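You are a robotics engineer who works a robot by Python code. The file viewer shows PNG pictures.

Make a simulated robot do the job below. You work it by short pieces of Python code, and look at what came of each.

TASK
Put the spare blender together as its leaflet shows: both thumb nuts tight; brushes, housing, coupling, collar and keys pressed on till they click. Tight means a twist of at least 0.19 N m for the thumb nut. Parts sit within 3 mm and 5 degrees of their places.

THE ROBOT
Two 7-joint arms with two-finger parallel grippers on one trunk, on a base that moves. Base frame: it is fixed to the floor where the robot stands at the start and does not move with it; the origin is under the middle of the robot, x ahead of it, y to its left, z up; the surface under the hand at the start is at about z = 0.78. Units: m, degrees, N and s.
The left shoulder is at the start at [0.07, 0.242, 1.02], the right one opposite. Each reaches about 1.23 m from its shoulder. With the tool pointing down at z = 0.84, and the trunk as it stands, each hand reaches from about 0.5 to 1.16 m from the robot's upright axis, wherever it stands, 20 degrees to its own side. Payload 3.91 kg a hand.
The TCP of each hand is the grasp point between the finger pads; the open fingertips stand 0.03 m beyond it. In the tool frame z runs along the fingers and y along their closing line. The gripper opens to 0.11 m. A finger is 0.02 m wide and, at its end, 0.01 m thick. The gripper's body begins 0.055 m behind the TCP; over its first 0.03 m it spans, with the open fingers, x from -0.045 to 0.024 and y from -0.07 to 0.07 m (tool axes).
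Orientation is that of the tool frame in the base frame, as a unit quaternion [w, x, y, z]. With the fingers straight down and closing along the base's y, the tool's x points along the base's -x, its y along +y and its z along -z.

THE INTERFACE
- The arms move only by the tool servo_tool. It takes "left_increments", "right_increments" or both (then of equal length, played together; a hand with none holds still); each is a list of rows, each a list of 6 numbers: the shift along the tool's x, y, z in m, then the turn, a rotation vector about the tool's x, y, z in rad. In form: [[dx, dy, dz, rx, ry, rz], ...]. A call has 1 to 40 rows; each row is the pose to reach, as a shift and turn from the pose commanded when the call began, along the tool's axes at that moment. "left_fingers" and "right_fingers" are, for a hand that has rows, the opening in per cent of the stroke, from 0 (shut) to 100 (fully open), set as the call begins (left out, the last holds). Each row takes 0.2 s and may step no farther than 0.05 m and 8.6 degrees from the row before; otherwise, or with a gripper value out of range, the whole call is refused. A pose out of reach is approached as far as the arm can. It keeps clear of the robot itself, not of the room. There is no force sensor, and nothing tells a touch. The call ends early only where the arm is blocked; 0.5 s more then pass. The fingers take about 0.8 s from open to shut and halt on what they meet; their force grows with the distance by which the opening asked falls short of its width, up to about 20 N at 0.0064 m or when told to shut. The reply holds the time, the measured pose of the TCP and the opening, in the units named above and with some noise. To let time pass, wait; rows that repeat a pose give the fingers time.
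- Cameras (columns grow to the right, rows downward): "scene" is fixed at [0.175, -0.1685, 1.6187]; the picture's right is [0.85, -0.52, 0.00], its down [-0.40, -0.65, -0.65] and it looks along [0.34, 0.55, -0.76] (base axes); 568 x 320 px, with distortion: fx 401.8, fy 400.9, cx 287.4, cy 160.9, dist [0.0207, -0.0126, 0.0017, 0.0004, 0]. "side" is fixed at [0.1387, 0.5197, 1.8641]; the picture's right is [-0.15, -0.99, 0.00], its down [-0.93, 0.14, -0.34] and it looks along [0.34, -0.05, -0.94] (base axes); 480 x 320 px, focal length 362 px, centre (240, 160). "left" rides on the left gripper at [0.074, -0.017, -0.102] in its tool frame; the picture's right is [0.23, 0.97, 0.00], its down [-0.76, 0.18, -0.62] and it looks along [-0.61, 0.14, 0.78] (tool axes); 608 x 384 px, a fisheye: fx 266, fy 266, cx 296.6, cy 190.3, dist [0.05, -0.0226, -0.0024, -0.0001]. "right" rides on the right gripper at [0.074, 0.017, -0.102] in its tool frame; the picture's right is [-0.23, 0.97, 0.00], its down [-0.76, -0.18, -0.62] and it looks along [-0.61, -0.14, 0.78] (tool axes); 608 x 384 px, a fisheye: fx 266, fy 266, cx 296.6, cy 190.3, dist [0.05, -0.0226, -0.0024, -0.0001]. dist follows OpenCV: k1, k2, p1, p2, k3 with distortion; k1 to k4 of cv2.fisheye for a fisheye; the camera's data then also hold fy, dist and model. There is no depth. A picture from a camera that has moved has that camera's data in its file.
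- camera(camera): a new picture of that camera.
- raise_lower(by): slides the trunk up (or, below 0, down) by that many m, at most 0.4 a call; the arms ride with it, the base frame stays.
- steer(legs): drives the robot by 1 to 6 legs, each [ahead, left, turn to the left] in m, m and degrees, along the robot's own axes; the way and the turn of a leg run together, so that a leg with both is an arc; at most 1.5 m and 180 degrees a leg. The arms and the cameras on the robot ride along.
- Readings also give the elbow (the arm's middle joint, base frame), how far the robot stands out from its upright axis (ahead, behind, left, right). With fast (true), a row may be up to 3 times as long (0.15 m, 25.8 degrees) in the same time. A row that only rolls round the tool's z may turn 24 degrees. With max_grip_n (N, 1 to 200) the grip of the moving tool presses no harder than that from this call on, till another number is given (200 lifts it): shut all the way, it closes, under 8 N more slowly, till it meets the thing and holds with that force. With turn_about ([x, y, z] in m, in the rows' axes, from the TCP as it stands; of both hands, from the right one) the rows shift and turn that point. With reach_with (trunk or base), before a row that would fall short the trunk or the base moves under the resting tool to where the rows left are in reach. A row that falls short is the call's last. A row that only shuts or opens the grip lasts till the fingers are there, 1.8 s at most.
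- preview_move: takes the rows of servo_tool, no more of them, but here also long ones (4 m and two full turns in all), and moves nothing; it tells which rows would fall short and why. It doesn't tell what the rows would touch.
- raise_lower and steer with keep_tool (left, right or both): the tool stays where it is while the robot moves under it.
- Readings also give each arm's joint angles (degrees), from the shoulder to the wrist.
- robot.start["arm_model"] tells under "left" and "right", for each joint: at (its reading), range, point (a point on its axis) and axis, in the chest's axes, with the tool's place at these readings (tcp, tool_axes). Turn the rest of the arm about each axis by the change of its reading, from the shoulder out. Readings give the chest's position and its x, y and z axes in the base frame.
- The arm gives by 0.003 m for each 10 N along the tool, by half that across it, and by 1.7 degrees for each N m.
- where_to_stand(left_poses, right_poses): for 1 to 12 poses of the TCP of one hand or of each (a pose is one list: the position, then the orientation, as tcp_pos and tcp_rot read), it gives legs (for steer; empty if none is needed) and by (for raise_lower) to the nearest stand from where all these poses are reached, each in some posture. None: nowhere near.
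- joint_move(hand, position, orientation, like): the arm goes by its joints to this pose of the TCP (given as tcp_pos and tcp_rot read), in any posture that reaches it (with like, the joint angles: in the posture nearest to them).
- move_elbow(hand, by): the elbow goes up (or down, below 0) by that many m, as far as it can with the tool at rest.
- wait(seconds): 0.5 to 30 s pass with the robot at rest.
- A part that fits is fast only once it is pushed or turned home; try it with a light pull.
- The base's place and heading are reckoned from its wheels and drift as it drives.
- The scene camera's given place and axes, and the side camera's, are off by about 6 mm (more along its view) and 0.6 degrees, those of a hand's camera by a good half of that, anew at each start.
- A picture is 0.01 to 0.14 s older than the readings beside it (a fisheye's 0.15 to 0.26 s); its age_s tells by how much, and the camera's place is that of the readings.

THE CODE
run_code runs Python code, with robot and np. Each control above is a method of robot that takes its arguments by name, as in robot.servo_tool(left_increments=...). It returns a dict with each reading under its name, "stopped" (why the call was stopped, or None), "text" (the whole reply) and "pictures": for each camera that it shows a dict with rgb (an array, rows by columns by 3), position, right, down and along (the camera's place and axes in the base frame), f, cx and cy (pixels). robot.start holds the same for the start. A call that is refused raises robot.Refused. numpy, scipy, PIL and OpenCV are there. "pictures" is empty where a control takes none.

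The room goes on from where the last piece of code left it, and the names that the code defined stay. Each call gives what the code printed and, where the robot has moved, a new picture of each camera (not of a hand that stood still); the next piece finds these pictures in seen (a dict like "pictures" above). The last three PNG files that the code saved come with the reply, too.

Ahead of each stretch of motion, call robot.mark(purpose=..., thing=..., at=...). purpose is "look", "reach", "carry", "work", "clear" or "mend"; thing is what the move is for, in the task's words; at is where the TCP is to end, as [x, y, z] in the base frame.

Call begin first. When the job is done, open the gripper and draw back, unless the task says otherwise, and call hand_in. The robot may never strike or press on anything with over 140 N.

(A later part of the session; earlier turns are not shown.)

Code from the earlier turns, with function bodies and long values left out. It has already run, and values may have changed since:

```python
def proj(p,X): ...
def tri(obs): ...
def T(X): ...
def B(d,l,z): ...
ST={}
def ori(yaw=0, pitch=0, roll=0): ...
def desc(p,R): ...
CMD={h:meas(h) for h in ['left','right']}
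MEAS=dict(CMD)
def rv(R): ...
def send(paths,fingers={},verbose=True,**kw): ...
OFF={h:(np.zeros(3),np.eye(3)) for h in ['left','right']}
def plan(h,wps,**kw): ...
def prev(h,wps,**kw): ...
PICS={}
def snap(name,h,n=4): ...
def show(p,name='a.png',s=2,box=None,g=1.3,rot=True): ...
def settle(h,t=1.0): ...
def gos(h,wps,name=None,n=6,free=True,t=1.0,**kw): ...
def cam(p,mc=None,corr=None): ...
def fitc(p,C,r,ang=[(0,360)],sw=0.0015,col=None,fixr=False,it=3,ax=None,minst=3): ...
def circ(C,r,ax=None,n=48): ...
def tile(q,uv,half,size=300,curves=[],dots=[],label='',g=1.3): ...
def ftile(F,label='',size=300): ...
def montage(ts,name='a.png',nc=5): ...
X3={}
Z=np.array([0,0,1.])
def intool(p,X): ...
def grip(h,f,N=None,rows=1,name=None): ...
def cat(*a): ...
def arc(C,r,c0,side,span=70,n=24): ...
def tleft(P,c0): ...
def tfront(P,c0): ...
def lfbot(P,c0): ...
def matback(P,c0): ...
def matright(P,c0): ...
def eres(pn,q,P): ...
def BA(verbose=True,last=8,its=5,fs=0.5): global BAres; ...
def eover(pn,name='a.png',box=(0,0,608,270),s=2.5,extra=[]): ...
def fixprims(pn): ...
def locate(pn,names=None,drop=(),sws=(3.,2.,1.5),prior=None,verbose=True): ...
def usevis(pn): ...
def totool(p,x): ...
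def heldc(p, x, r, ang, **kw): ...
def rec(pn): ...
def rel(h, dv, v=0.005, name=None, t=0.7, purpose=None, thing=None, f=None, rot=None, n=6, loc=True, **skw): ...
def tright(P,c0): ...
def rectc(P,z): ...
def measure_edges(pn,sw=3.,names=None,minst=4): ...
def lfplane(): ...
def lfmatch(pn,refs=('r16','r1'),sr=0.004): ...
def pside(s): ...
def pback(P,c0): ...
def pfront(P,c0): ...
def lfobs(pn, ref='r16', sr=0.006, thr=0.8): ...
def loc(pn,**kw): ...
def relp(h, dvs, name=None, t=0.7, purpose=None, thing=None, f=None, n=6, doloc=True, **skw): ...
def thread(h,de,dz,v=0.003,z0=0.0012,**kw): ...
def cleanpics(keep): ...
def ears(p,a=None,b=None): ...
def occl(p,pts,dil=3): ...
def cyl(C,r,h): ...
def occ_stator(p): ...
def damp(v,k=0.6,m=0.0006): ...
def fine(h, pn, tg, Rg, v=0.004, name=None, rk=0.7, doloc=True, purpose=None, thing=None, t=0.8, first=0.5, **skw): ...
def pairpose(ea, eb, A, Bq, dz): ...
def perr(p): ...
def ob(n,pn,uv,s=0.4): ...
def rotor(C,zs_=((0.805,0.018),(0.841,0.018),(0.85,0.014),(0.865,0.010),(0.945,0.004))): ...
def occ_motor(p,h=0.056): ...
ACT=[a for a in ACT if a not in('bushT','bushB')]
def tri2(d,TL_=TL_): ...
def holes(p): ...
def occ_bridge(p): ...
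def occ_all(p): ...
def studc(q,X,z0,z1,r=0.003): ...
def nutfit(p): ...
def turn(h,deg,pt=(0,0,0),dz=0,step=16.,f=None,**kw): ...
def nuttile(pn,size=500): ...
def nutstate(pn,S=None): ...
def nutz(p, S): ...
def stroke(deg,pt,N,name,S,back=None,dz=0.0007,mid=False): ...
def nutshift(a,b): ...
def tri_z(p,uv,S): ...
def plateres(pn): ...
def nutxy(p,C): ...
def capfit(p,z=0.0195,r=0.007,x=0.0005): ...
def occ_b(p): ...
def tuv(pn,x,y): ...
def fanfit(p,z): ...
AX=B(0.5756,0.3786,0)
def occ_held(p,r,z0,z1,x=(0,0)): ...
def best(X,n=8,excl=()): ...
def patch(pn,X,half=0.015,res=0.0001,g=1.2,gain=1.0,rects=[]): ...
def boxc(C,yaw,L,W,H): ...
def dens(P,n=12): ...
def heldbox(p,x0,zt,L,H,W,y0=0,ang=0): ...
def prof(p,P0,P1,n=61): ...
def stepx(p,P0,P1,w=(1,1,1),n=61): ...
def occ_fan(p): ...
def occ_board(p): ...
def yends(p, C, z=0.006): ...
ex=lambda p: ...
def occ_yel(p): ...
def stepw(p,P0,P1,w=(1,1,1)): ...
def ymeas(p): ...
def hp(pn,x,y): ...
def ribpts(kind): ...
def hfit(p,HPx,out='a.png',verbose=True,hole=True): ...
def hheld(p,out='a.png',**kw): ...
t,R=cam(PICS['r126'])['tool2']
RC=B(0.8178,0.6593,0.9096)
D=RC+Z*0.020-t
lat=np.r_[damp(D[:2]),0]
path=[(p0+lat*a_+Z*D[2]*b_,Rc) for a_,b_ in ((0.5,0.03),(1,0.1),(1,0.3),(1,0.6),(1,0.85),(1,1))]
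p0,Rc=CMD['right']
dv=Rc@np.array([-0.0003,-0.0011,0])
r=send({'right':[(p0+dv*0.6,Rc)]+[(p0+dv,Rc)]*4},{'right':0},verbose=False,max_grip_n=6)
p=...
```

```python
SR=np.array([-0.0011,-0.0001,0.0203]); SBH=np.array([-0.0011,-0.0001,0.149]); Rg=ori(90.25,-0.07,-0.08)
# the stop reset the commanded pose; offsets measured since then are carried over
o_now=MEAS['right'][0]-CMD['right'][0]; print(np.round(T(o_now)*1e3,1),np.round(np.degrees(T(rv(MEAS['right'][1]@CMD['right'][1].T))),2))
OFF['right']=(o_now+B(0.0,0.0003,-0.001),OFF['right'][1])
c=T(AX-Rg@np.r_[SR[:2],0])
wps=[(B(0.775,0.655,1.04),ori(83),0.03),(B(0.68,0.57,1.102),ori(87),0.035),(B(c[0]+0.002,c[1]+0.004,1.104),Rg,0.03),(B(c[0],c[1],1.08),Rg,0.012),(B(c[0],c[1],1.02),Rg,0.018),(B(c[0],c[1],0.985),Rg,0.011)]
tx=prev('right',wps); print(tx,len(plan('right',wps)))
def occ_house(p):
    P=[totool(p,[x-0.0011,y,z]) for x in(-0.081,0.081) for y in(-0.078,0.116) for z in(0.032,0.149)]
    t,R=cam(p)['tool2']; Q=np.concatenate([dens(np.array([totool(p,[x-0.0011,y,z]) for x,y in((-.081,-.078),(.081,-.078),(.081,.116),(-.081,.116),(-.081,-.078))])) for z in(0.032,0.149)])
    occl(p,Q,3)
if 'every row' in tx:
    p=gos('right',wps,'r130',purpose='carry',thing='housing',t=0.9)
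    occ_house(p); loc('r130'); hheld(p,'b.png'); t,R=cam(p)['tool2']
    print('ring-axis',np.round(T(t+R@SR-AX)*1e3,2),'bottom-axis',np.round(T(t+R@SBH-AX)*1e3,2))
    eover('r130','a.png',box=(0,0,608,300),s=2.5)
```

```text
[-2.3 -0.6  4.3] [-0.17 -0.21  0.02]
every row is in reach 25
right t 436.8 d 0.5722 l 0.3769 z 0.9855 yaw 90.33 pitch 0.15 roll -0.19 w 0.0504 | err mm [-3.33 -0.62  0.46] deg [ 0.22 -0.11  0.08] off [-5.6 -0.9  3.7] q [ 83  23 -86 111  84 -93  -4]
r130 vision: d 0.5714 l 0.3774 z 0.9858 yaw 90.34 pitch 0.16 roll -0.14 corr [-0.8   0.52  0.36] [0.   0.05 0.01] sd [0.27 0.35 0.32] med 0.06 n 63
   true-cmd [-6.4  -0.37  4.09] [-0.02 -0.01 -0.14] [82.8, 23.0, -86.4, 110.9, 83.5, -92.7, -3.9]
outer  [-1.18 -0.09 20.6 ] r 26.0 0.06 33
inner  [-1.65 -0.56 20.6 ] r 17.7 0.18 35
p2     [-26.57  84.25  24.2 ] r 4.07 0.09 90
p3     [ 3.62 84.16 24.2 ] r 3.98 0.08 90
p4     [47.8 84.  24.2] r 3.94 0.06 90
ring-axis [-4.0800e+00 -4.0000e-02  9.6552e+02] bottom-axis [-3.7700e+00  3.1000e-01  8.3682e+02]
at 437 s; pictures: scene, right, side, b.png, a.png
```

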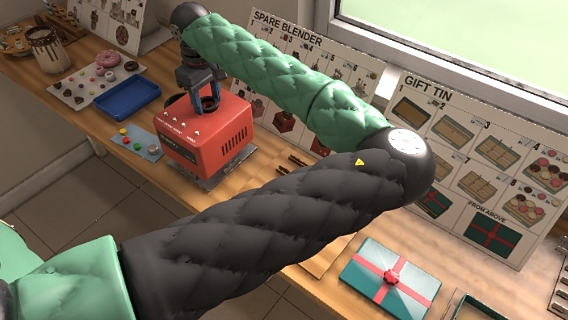

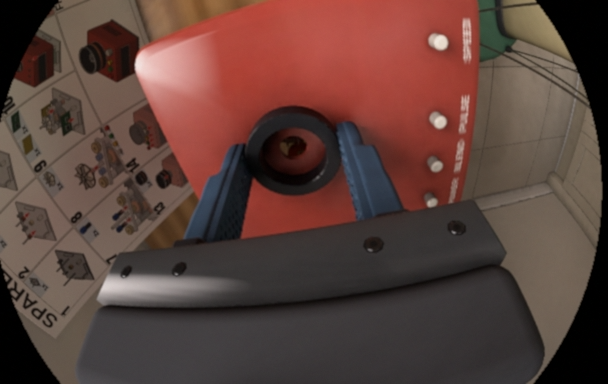

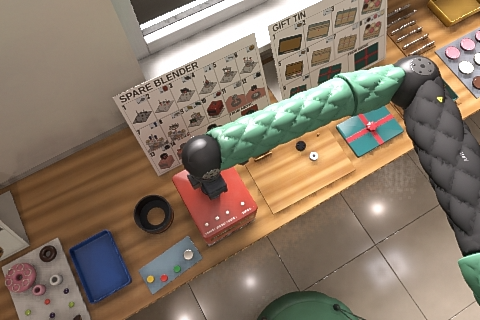

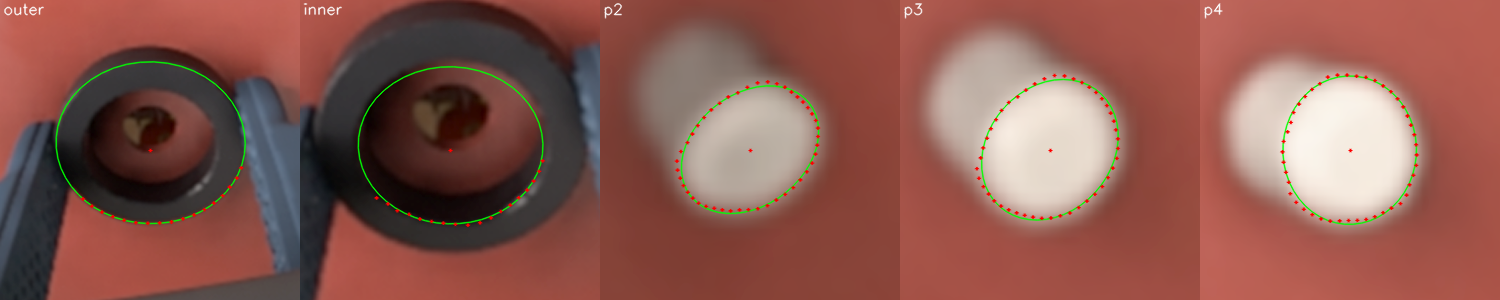

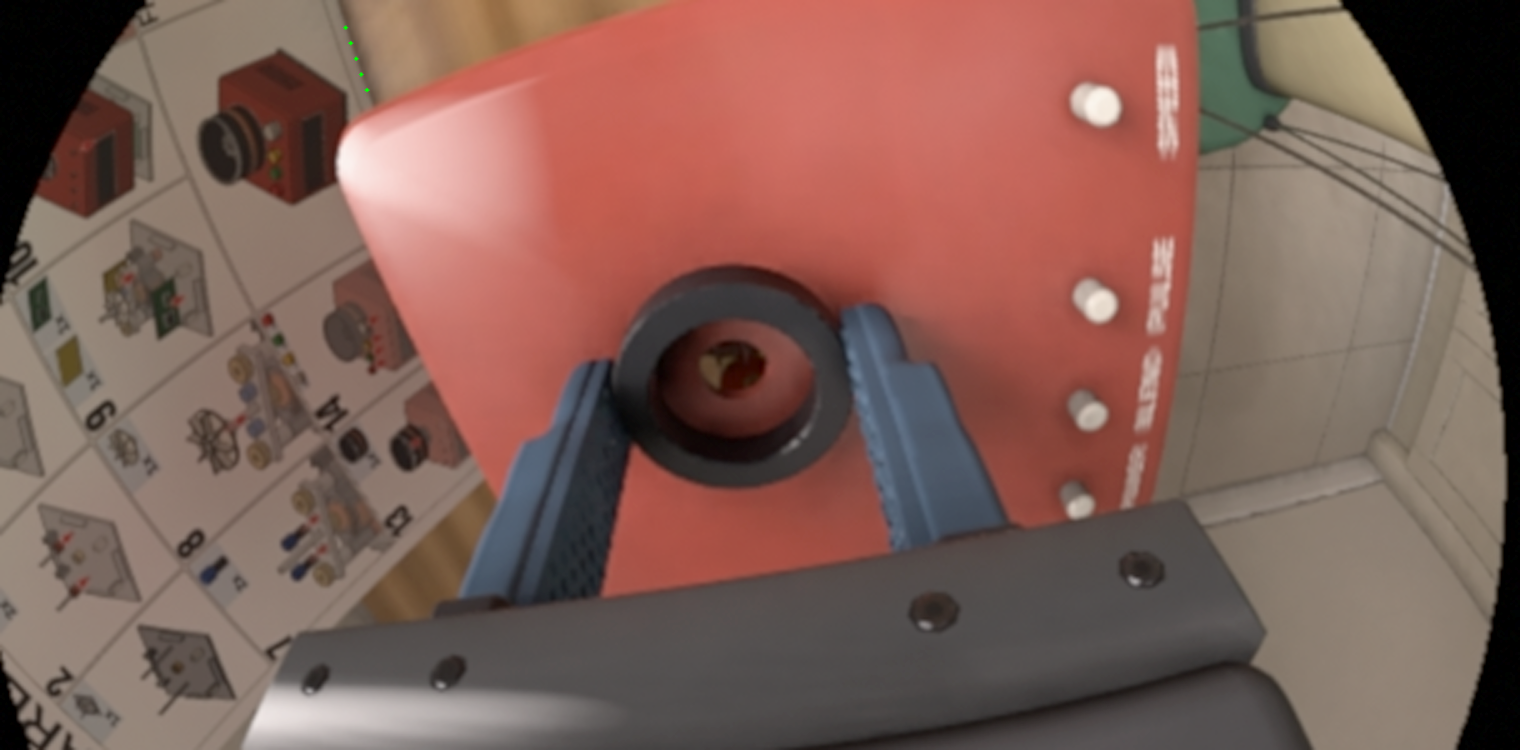

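```python
tg=AX-Rg@np.r_[SR[:2],0]+Z*0.959
p=fine('right','r130',tg+B(0.0003,0,0),Rg,v=0.0045,name='r131',purpose='carry',thing='housing',t=0.8,first=0.3,rk=0.9)
occ_house(p); loc('r131'); t,R=cam(p)['tool2']
print('ring-axis',np.round(T(t+R@SR-AX)*1e3,2),'bottom-axis',np.round(T(t+R@SBH-AX)*1e3,2))
q=cam(p); montage([tile(q,proj(q,totool(p,[0,0,0.028])),35,700,[circ(AX+Z*0.935,0.004),circ(totool(p,SR+[0,0,0.012]),0.008)],g=1.6),tile(q,proj(q,totool(p,[0,0,0.028])),35,700,g=1.6)],'a.png')
s1=snap('sc_h3','scene',12); show(s1,'b.png',s=8,box=(140,100,280,210))
```

```text
right t 439.4 w 0.0504
r131 vision: d 0.5769 l 0.3785 z 0.9601 yaw 90.24 pitch 0.14 roll -0.09 corr [-0.75  0.18  0.27] [-0.06  0.01  0.03] sd [0.25 0.34 0.32] med 0.06 n 53
   true-cmd [-4.7   0.68  5.15] [ 0.17 -0.02 -0.16] [81.2, 22.8, -87.5, 109.9, 81.6, -91.5, -4.7]
ring-axis [  1.44   1.1  939.77] bottom-axis [  1.64   1.42 811.07]
at 439 s; pictures: scene, right, side, a.png, b.png
```

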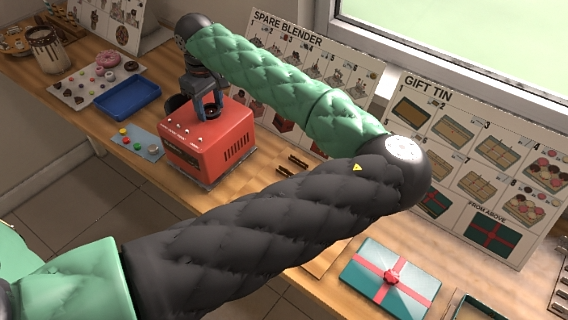

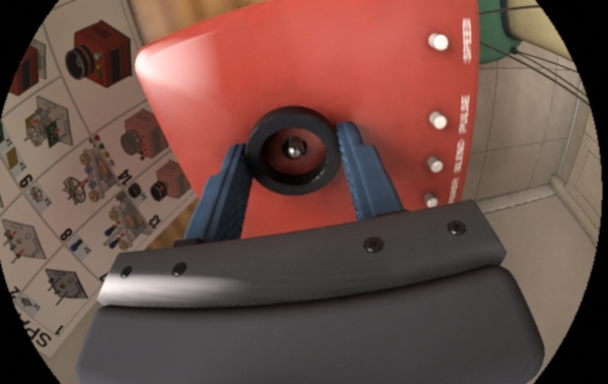

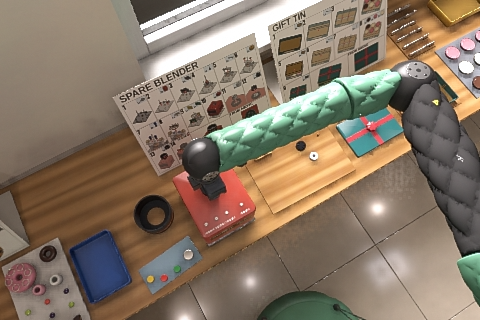

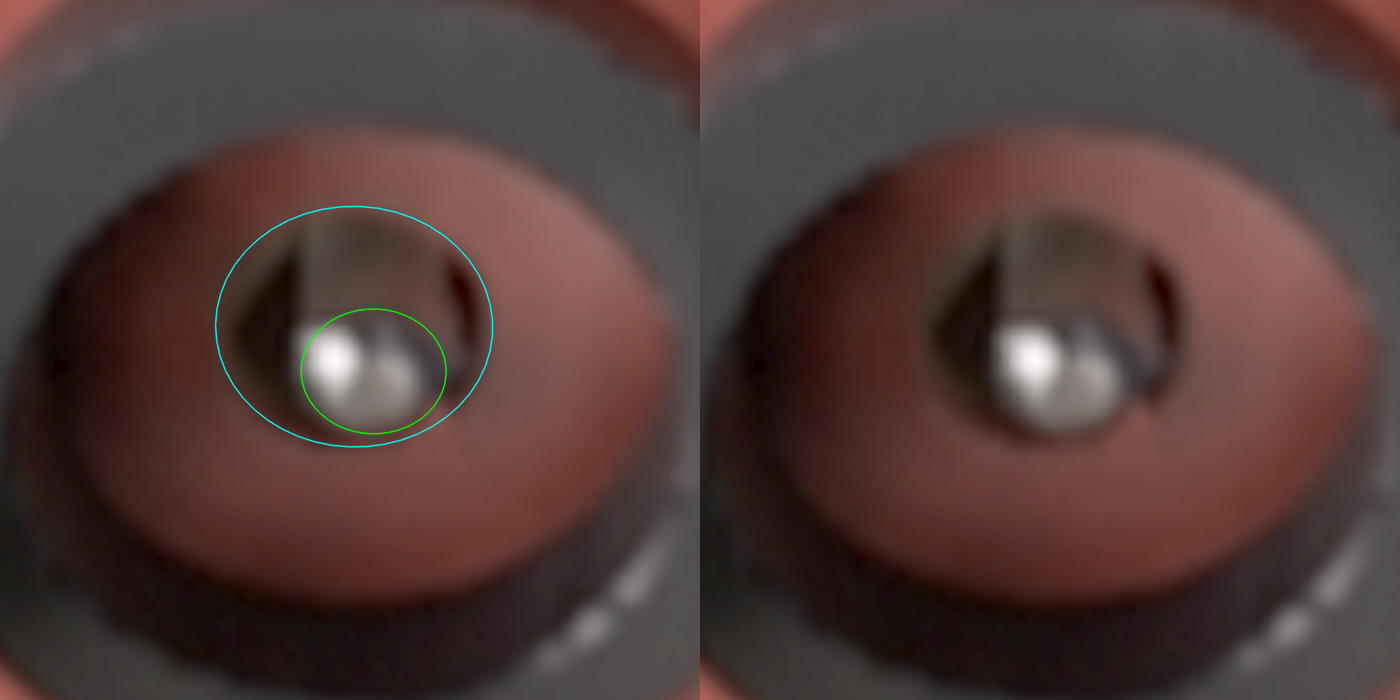

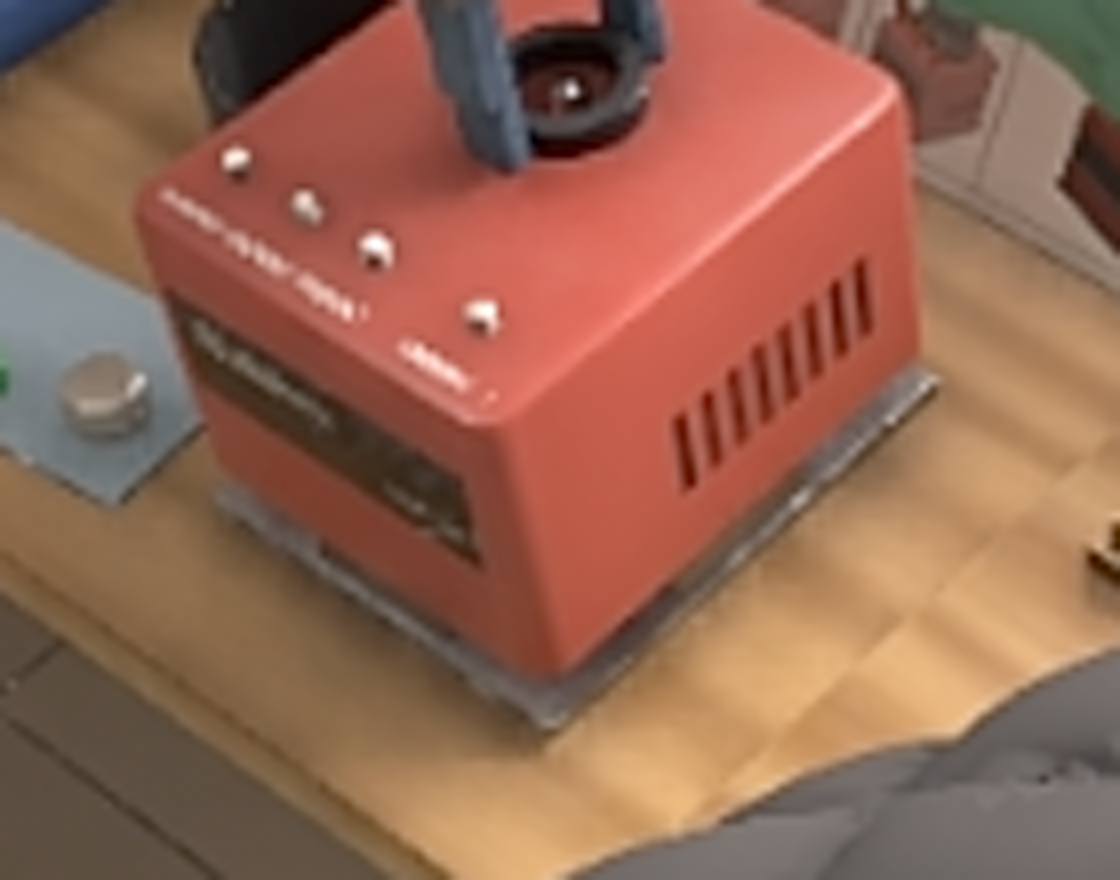

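```python
p=relp('right',[(-0.0006,-0.0005,-0.002),(-0.0012,-0.001,-0.0045),(-0.0012,-0.001,-0.0075),(-0.0012,-0.001,-0.0105),(-0.0012,-0.001,-0.013),(-0.0012,-0.001,-0.015)],name='r132',doloc=False,purpose='carry',thing='housing',t=0.7)
print(ST['stopped'])
occ_house(p); loc('r132'); t,R=cam(p)['tool2']
print('ring-axis',np.round(T(t+R@SR-AX)*1e3,2),'bottom-axis',np.round(T(t+R@SBH-AX)*1e3,2)); hheld(p,'c.png')
q=cam(p); montage([tile(q,proj(q,totool(p,[0,0,0.02])),35,700,[circ(AX+Z*0.935,0.004),circ(totool(p,SR+[0,0,0.012]),0.008)],g=1.6),tile(q,proj(q,totool(p,[0,0,0.02])),35,700,g=1.6)],'a.png')
s1=snap('sc_h4','scene',12); show(s1,'b.png',s=8,box=(140,100,280,210))
```

```text
right t 441.5 d 0.5764 l 0.3774 z 0.9445 yaw 90.28 pitch 0.30 roll -0.08 w 0.0504 off [-4.   0.5  4.6]
None
r132 vision: d 0.5758 l 0.3771 z 0.9448 yaw 90.26 pitch 0.23 roll -0.06 corr [-0.65 -0.27  0.28] [-0.07  0.01 -0.02] sd [0.26 0.34 0.33] med 0.06 n 52
   true-cmd [-4.63  0.24  4.88] [ 0.26  0.01 -0.14] [80.3, 23.0, -88.0, 109.8, 80.6, -90.8, -4.8]
ring-axis [ 3.000e-01 -3.200e-01  9.245e+02] bottom-axis [4.400e-01 2.000e-01 7.958e+02]
outer  [-1.19 -0.07 20.6 ] r 26.0 0.08 33
inner  [-1.71 -0.65 20.6 ] r 17.7 0.26 35
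p2     [-26.61  84.24  24.2 ] r 4.07 0.09 90
p3     [ 3.6  84.15 24.2 ] r 3.98 0.09 90
p4     [47.82 84.02 24.2 ] r 3.95 0.05 90
at 442 s; pictures: scene, right, side, c.png, a.png, b.png
```

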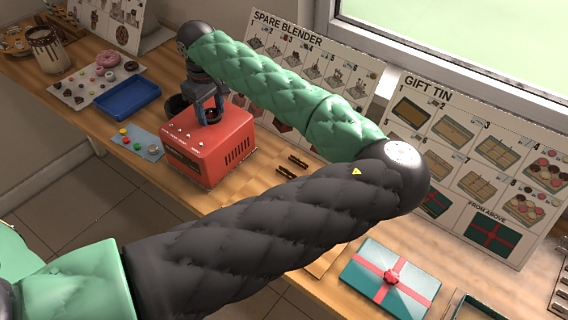

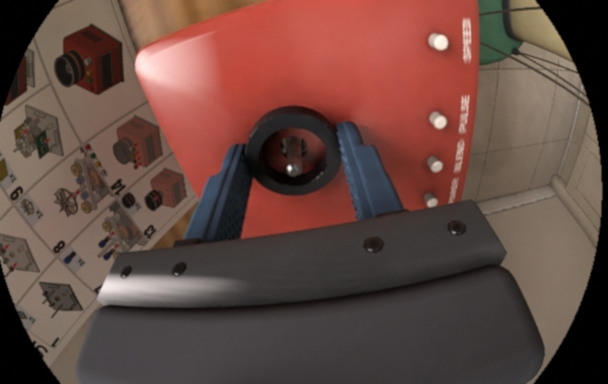

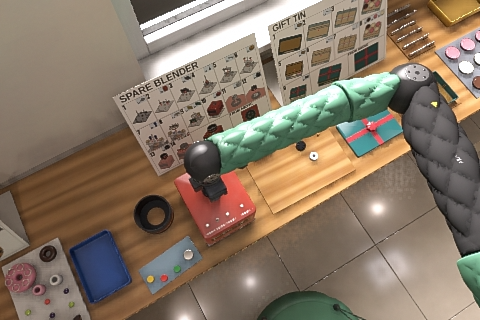

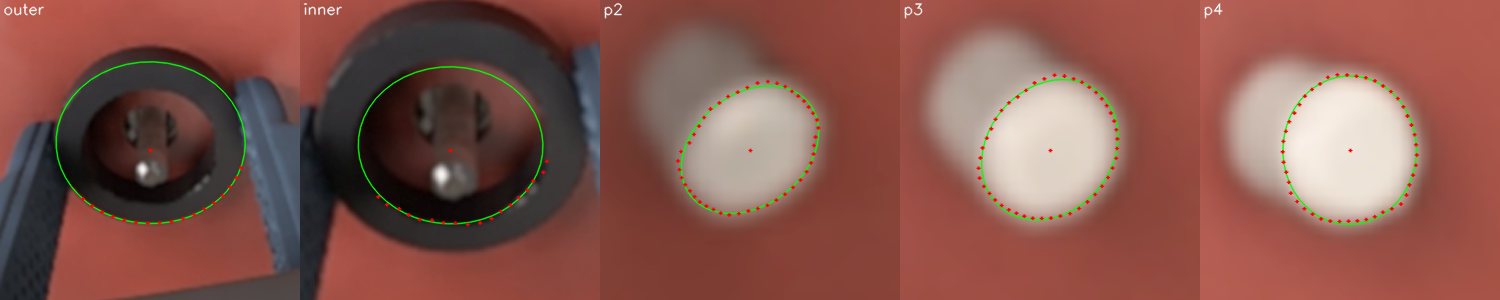

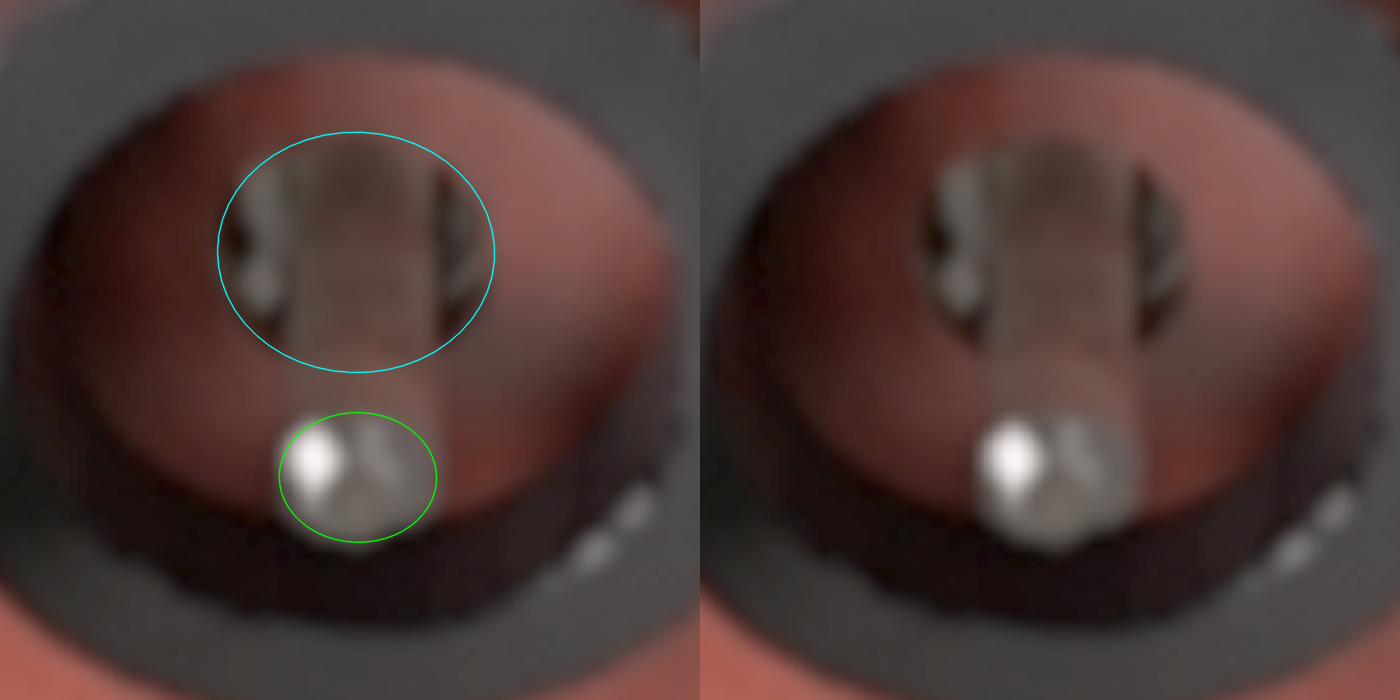

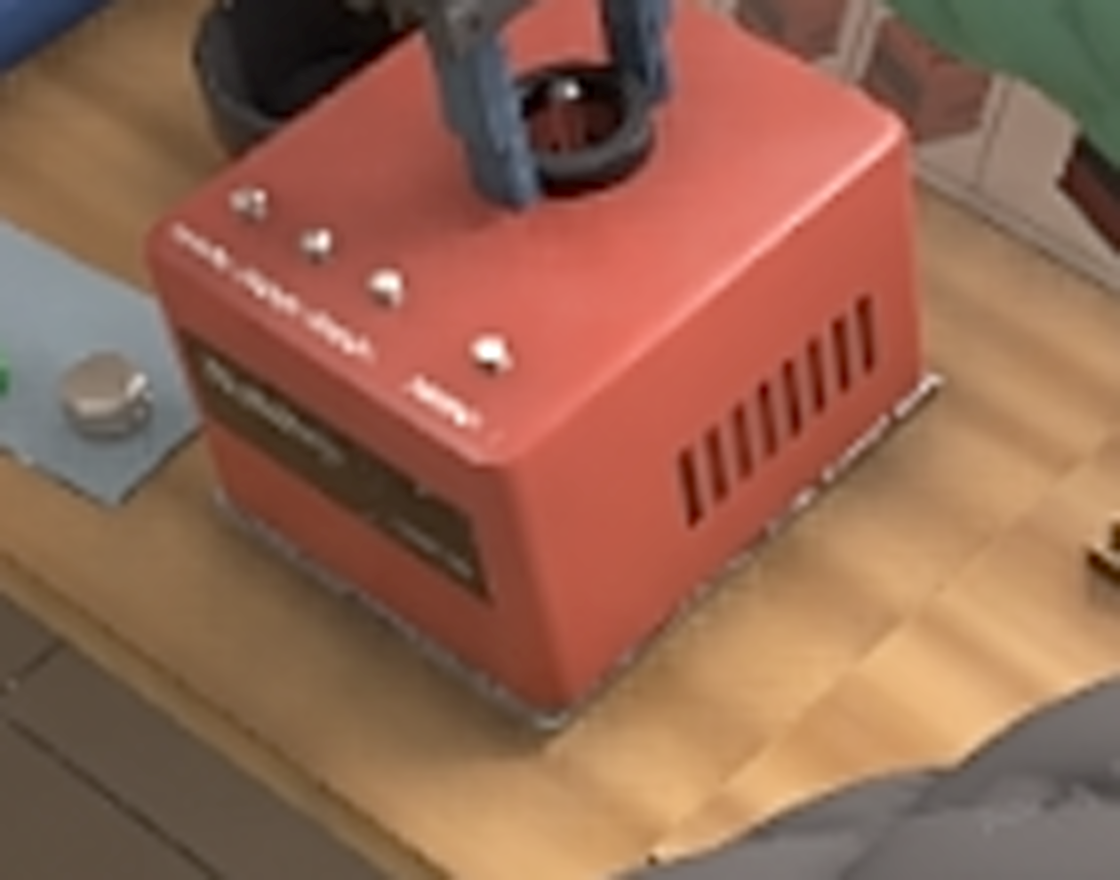

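```python
p=relp('right',[(-0.0002,0,-z) for z in (0.002,0.004,0.006,0.008,0.010,0.011)],name='r133',doloc=False,purpose='work',thing='housing',t=0.5)
print(ST['stopped'])
occ_house(p); loc('r133'); t,R=cam(p)['tool2']
print('ring-axis',np.round(T(t+R@SR-AX)*1e3,2),'bottom-axis',np.round(T(t+R@SBH-AX)*1e3,2)); hheld(p,'c.png')
s1=snap('sc_h5','scene',12); show(s1,'b.png',s=8,box=(140,100,280,210))
```

```text
right t 443.3 d 0.5758 l 0.3782 z 0.9424 yaw 90.35 pitch 0.27 roll -0.01 w 0.0504 off [-4.4  1.4 13.4]
None
r133 vision: d 0.5754 l 0.3778 z 0.9425 yaw 90.31 pitch 0.22 roll -0.01 corr [-0.39 -0.43  0.2 ] [-0.05  0.   -0.04] sd [0.26 0.34 0.33] med 0.04 n 52
   true-cmd [-4.78  0.96 13.63] [ 0.25  0.06 -0.09] [80.1, 23.0, -88.6, 109.6, 80.3, -90.2, -5.0]
ring-axis [-8.0000e-02  4.0000e-01  9.2225e+02] bottom-axis [-6.0000e-02  8.9000e-01  7.9355e+02]
outer  [-1.12 -0.12 20.6 ] r 26.0 0.07 33
inner  [-1.94 -0.81 20.6 ] r 17.7 0.28 34
p2     [-26.55  84.23  24.2 ] r 4.05 0.04 90
p3     [ 3.48 84.16 24.2 ] r 3.97 0.08 90
p4     [47.69 84.17 24.2 ] r 3.94 0.05 90
at 443 s; pictures: scene, side, c.png, b.png
```

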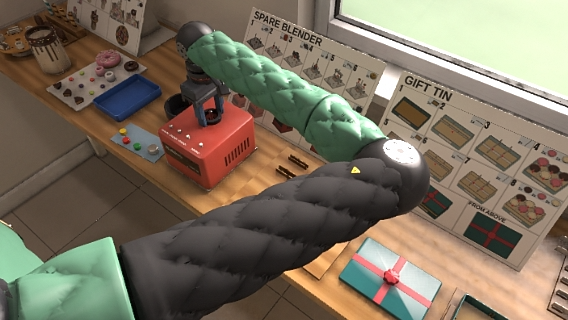

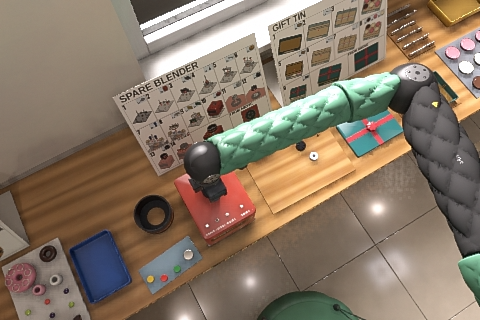

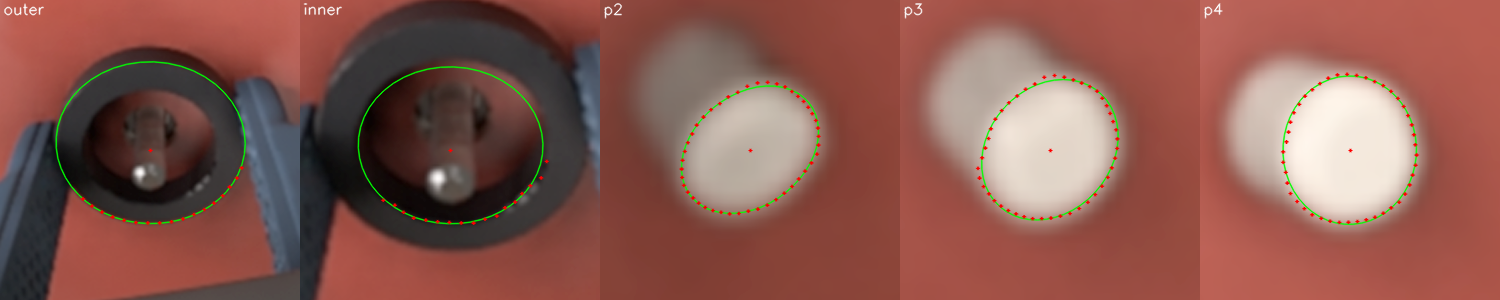

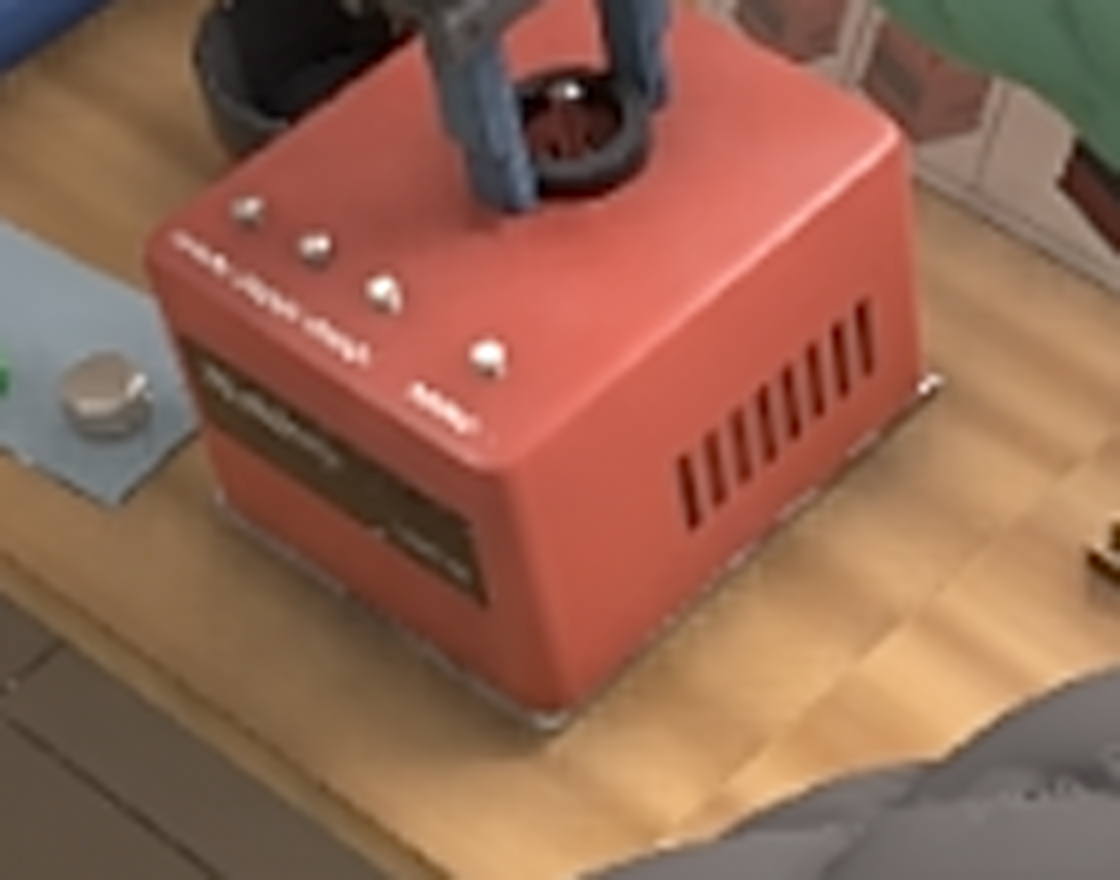

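```python
up=0.01363-0.0032
p=relp('right',[(0,0,z) for z in (up*0.35,up*0.7,up*0.9,up)],name='r134',doloc=False,purpose='work',thing='housing')
occ_house(p); loc('r134'); t,R=cam(p)['tool2']
print('ring-axis',np.round(T(t+R@SR-AX)*1e3,2),'bottom-axis',np.round(T(t+R@SBH-AX)*1e3,2)); hheld(p,'c.png');
```

```text
right t 445.0 d 0.5758 l 0.3783 z 0.9423 yaw 90.34 pitch 0.18 roll -0.04 w 0.0504 off [-4.5  1.5  3. ]
r134 vision: d 0.5754 l 0.3779 z 0.9425 yaw 90.28 pitch 0.15 roll -0.02 corr [-0.35 -0.42  0.15] [-0.03  0.01 -0.06] sd [0.26 0.34 0.33] med 0.05 n 52
   true-cmd [-4.8   1.06  3.15] [ 0.18  0.05 -0.12] [80.2, 23.0, -88.5, 109.9, 80.2, -90.4, -4.6]
ring-axis [-9.000e-02  4.700e-01  9.222e+02] bottom-axis [-3.000e-02  8.100e-01  7.935e+02]
outer  [-1.14 -0.09 20.6 ] r 26.0 0.06 33
inner  [-1.76 -0.72 20.6 ] r 17.7 0.31 34
p2     [-26.57  84.24  24.2 ] r 4.07 0.05 90
p3     [ 3.51 84.14 24.2 ] r 3.98 0.08 90
p4     [47.68 84.1  24.2 ] r 3.95 0.05 90
at 445 s; pictures: scene, side, c.png
```

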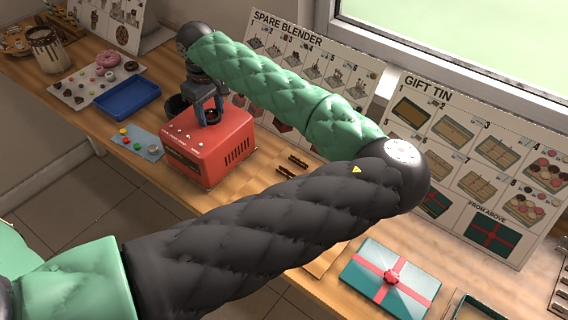

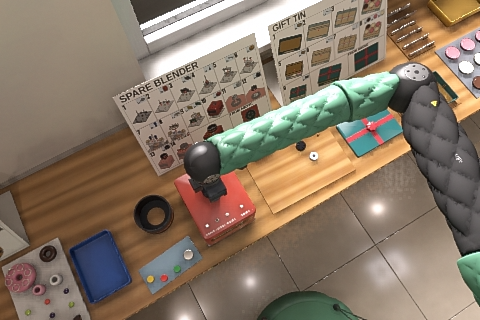

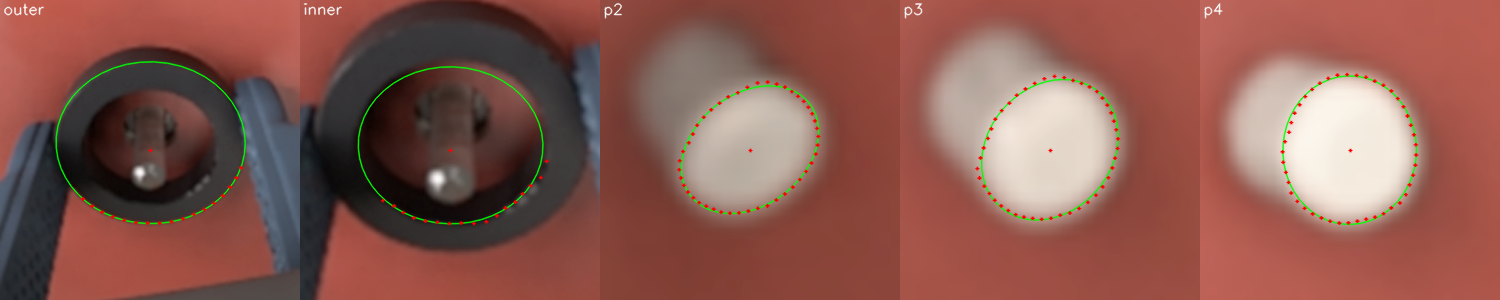

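```python
p=PICS['r134']; t,R=cam(p)['tool2']
PIN={k_:totool(p,v) for k_,v in {'p1':[-0.0565,0.0843,0.0239],'p2':[-0.0264,0.08415,0.0239],'p3':[0.00365,0.08405,0.0239],'p4':[0.0478,0.084,0.0239]}.items()}
for k_,v in PIN.items(): print(k_,np.round(T(v),4))
RING=totool(p,SR); print(np.round(T(RING),4))
print(np.round(T(X3['sleeve']),4))
ts=[]; o=[]
for pn in ['r74','r75','r91','r92','r115','r116']:
    F=fitc(PICS[pn],X3['sleeve'],0.0045,sw=0.002); o.append((F['q'],*F['uv'])); print(pn,np.round(T(F['C']),4),round(F['r']*1e3,2),round(F['rms'],2))
    q=F['q']; ts.append(tile(q,F['uv'],30,300,[circ(F['C'],0.013),circ(F['C']-Z*0.016,0.013)],label=pn,g=1.0))
X,e=tri(o); print(np.round(T(X),4),[list(map(float,v)) for v in e])
CP=B(0.591,0.0555,0.803)
for pn in ['r74','r75','r100','r93','r115','r116']:
    q=cam(PICS[pn]); ts.append(tile(q,proj(q,CP),34,300,label=pn,g=2.4))
montage(ts,'a.png',6)
```

```text
p1 [0.4908 0.4341 0.9187]
p2 [0.4911 0.404  0.9186]
p3 [0.4914 0.3739 0.9185]
p4 [0.4917 0.3298 0.9184]
[0.5755 0.3791 0.9222]
[0.5404 0.0404 0.8032]
r74 [0.541  0.0408 0.8032] 4.49 0.08
r75 [0.5409 0.04   0.8032] 4.48 0.11
r91 [0.5405 0.0402 0.8032] 4.26 0.15
r92 [0.5406 0.0395 0.8032] 4.23 0.15
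r115 [0.5424 0.0401 0.8032] 4.25 0.17
r116 [0.5429 0.0404 0.8032] 4.28 0.11
[0.5409 0.0399 0.8027] [[0.5, 0.9], [0.4, -0.2], [-0.6, -0.5], [-0.6, 0.0], [-0.3, 0.8], [-0.3, 1.1]]
at 445 s; pictures: a.png
```

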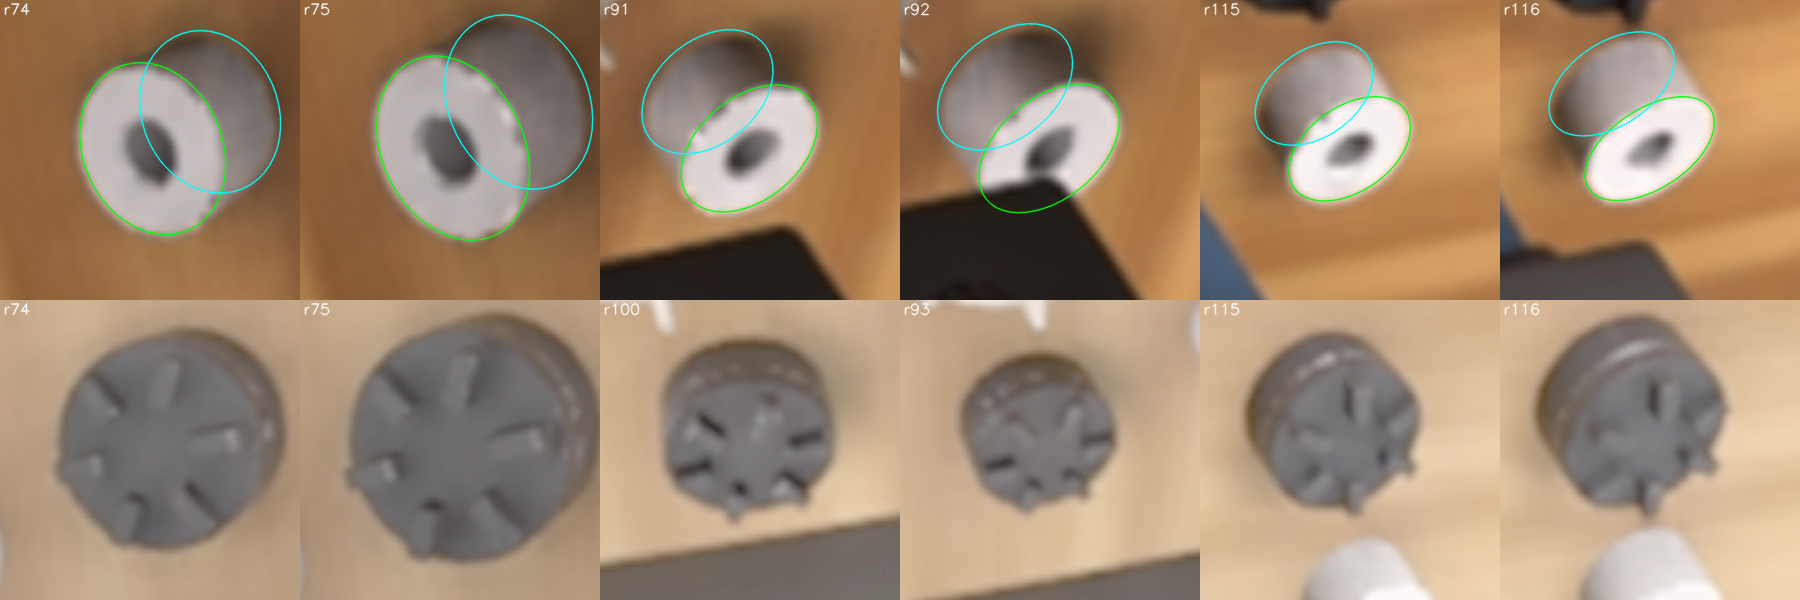

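```python
for n in ('pL','pR','pB','pF'):
    if n in ACT: ACT.remove(n)
def occ_H(p):
    Q=np.concatenate([dens(np.array([AX+B(x,y,z) for x,y in((-.116,-.081),(.078,-.081),(.078,.081),(-.116,.081),(-.116,-.081))])) for z in(0.781,0.912)])
    q=cam(p); Q=Q[(Q-q['position'])@q['along']>0.01]
    if len(Q)>3: occl(p,Q,3)
robot.mark(purpose='clear',thing='housing',at=[round(float(x),4) for x in MEAS['right'][0]])
grip('right',57)
p=snap('r135','right',6); occ_H(p); loc('r135')
HP3=dict(PIN,ring=RING); h135=hfit(p,HP3,'b.png',hole=False)
p0=cam(p)['tool2'][0]; X3['sleeve']=B(0.5406,0.0401,0.803); sv=T(X3['sleeve']); Rg=ori(90)
OFF['right']=(p0-CMD['right'][0]+B(0.001,0,0.0),OFF['right'][1]); print(np.round(T(OFF['right'][0])*1e3,1))
w1=[(p0+Z*0.018,Rg,0.012),(p0+B(-0.001,-0.04,0.028),Rg,0.025)]
w2=[(B(0.555,0.20,0.96),Rg),(B(sv[0],sv[1]+0.008,0.885),Rg,0.035),(B(sv[0],sv[1],0.86),Rg,0.018),(B(sv[0],sv[1],0.841),Rg,0.01)]
path=plan('right',w1+w2); k=next(i for i,(x,_) in enumerate(path) if T(x)[1]<0.355)+1
tx=prev('right',w1+w2); print(len(path),k,tx)
if 'every row' in tx:
    robot.mark(purpose='clear',thing='housing',at=[round(float(x),4) for x in path[k-1][0]])
    send({'right':path[:k]},{},verbose=False)
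    robot.mark(purpose='reach',thing='sleeve',at=[round(float(x),4) for x in w2[-1][0]])
    send({'right':path[k:]},{'right':31},verbose=False); settle('right',0.8)
    p=snap('r136','right',6); occ_H(p); loc('r136'); x=intool(p,X3['sleeve']); print(np.round(x*1e3,1))
    F=heldc(p,x,0.0044,[(0,360)],sw=0.002); F2=heldc(p,x,0.013,[(100,260)],sw=0.002)
    for f_ in (F,F2): print(np.round(f_['x']*1e3,2),round(f_['r']*1e3,2),round(f_['rms'],2),f_['n'])
    montage([ftile(F,'bore',400),ftile(F2,'rim',400)],'a.png')
```

```text
right t 446.4 w 0.0629 d 0.5741 l 0.3773 z 0.9445 yaw 90.11 pitch 0.17 roll 0.05
r135 vision: d 0.5740 l 0.3773 z 0.9443 yaw 90.18 pitch 0.08 roll 0.06 corr [-0.18  0.01 -0.16] [-0.09  0.01  0.07] sd [0.26 0.34 0.33] med 0.07 n 52
   true-cmd [-6.25  0.46  4.99] [ 0.1   0.13 -0.22] [80.2, 23.0, -88.5, 109.9, 80.4, -90.5, -4.7]
outer  [0.5756 0.3794 0.9222] [-2.05 -1.66 22.14] r 26.0 0.08 40
inner  [0.5763 0.38   0.9222] [-2.66 -2.35 22.14] r 17.7 0.23 35
p2     [0.4912 0.4046 0.9186] [-27.48  82.63  25.83] r 3.94 0.14 90
p3     [0.4914 0.3745 0.9185] [ 2.56 82.51 25.87] r 4.02 0.04 90
p4     [0.4916 0.3304 0.9184] [46.67 82.5  25.93] r 3.97 0.04 90
[-5.2  0.5  5. ]
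17 4 every row is in reach
r136 vision: d 0.5417 l 0.0391 z 0.8398 yaw 90.28 pitch -0.01 roll 0.11 corr [-0.67  0.7   0.27] [ 0.01  0.04 -0.01] sd [0.29 0.22 0.53] med 0.06 n 20
   true-cmd [-4.17 -0.49  3.81] [-0.04  0.05  0.12] [71.9, 58.5, -91.3, 120.9, 73.0, -80.5, -27.5]
[-1.   1.  36.8]
[-0.57  1.28 36.82] 4.68 0.15 90
[-0.91  1.29 36.82] 12.87 0.07 40
at 452 s; pictures: scene, right, side, b.png, a.png
```

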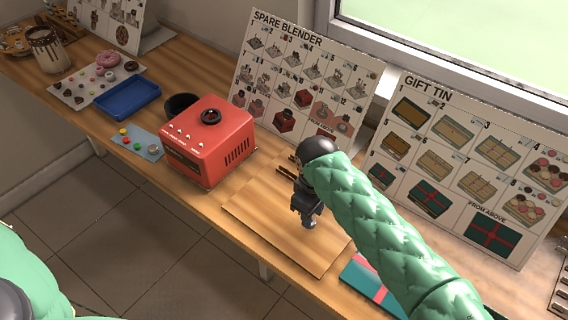

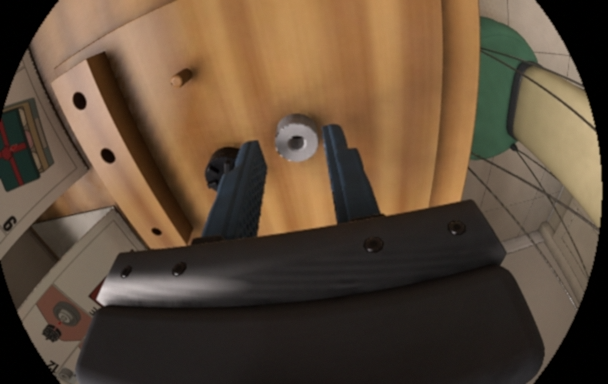

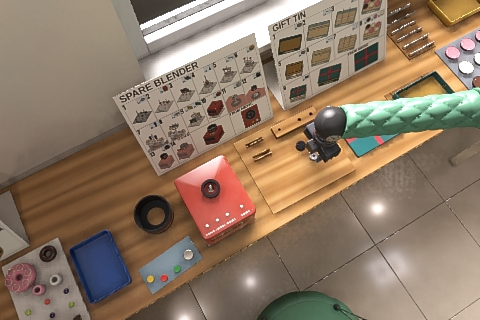

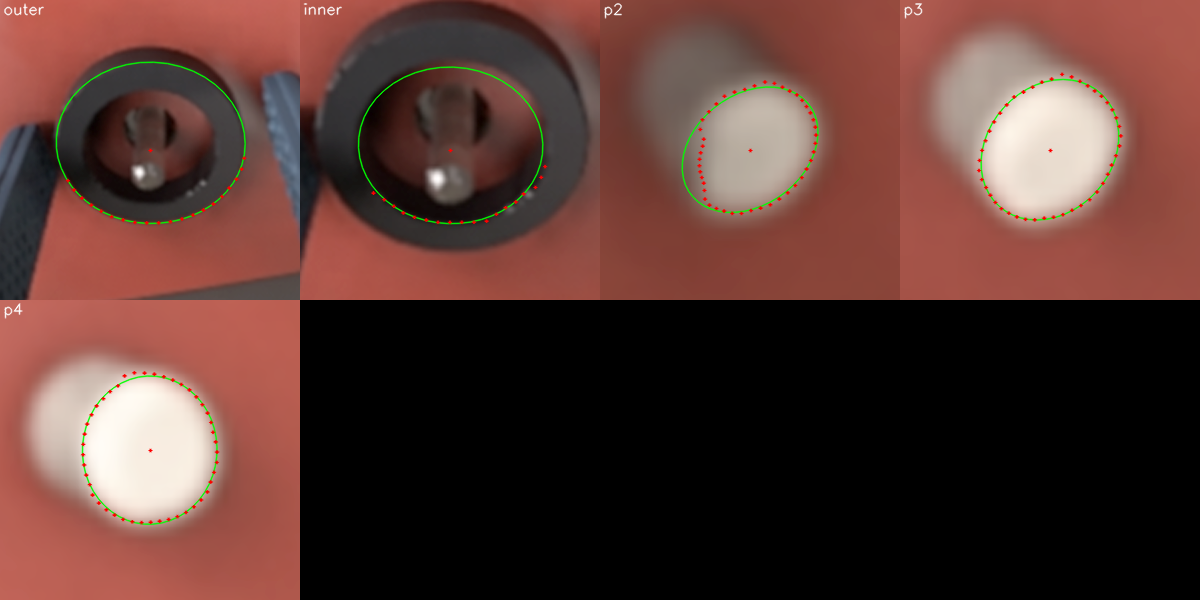

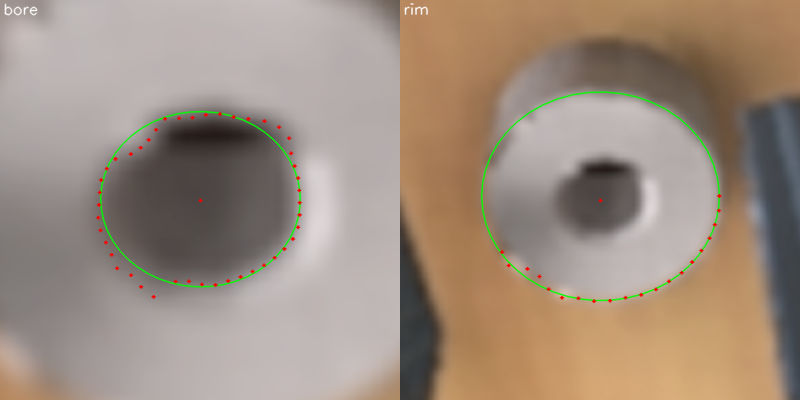

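```python
t,R=cam(PICS['r136'])['tool2']
p=fine('right','r136',t+R@np.array([-0.0008,0.0013,0.0368-0.024]),ori(90),v=0.006,name='r137',purpose='reach',thing='sleeve',t=0.7)
occ_H(p); loc('r137'); x=intool(p,X3['sleeve']); print(np.round(x*1e3,1)); ZS=x[2]
def slfit(p,z,x=(0,0)):
    F=heldc(p,[*x,z],0.0046,[(0,360)],sw=0.002); F2=heldc(p,[*x,z],0.013,[(125,235)],sw=0.002,fixr=True); F3=heldc(p,[*x,z+0.016],0.013,[(-55,55)],sw=0.002,fixr=True)
    for f_ in (F,F2,F3): print(np.round(f_['x']*1e3,2),round(f_['r']*1e3,2),round(f_['rms'],2),f_['n'])
    montage([ftile(F,'bore',400),ftile(F2,'rim',400),ftile(F3,'foot',400)],'a.png'); return F,F2,F3
slfit(p,ZS,x[:2]);
```

```text
right t 453.9 w 0.0349
r137 vision: d 0.5413 l 0.0413 z 0.8277 yaw 89.72 pitch 0.27 roll -0.16 corr [-0.67  1.1   0.21] [0.03 0.04 0.04] sd [0.29 0.23 0.52] med 0.03 n 18
   true-cmd [-3.78  1.19  4.47] [ 0.24 -0.14 -0.24] [72.6, 58.3, -93.1, 120.7, 72.4, -78.9, -26.5]
[ 1.3  0.7 24.7]
[ 1.03  0.26 24.67] 4.57 0.13 85
[ 0.54  0.2  24.67] 13.0 0.1 28
[ 0.29  0.33 40.67] 13.0 0.04 28
at 454 s; pictures: scene, right, side, a.png
```

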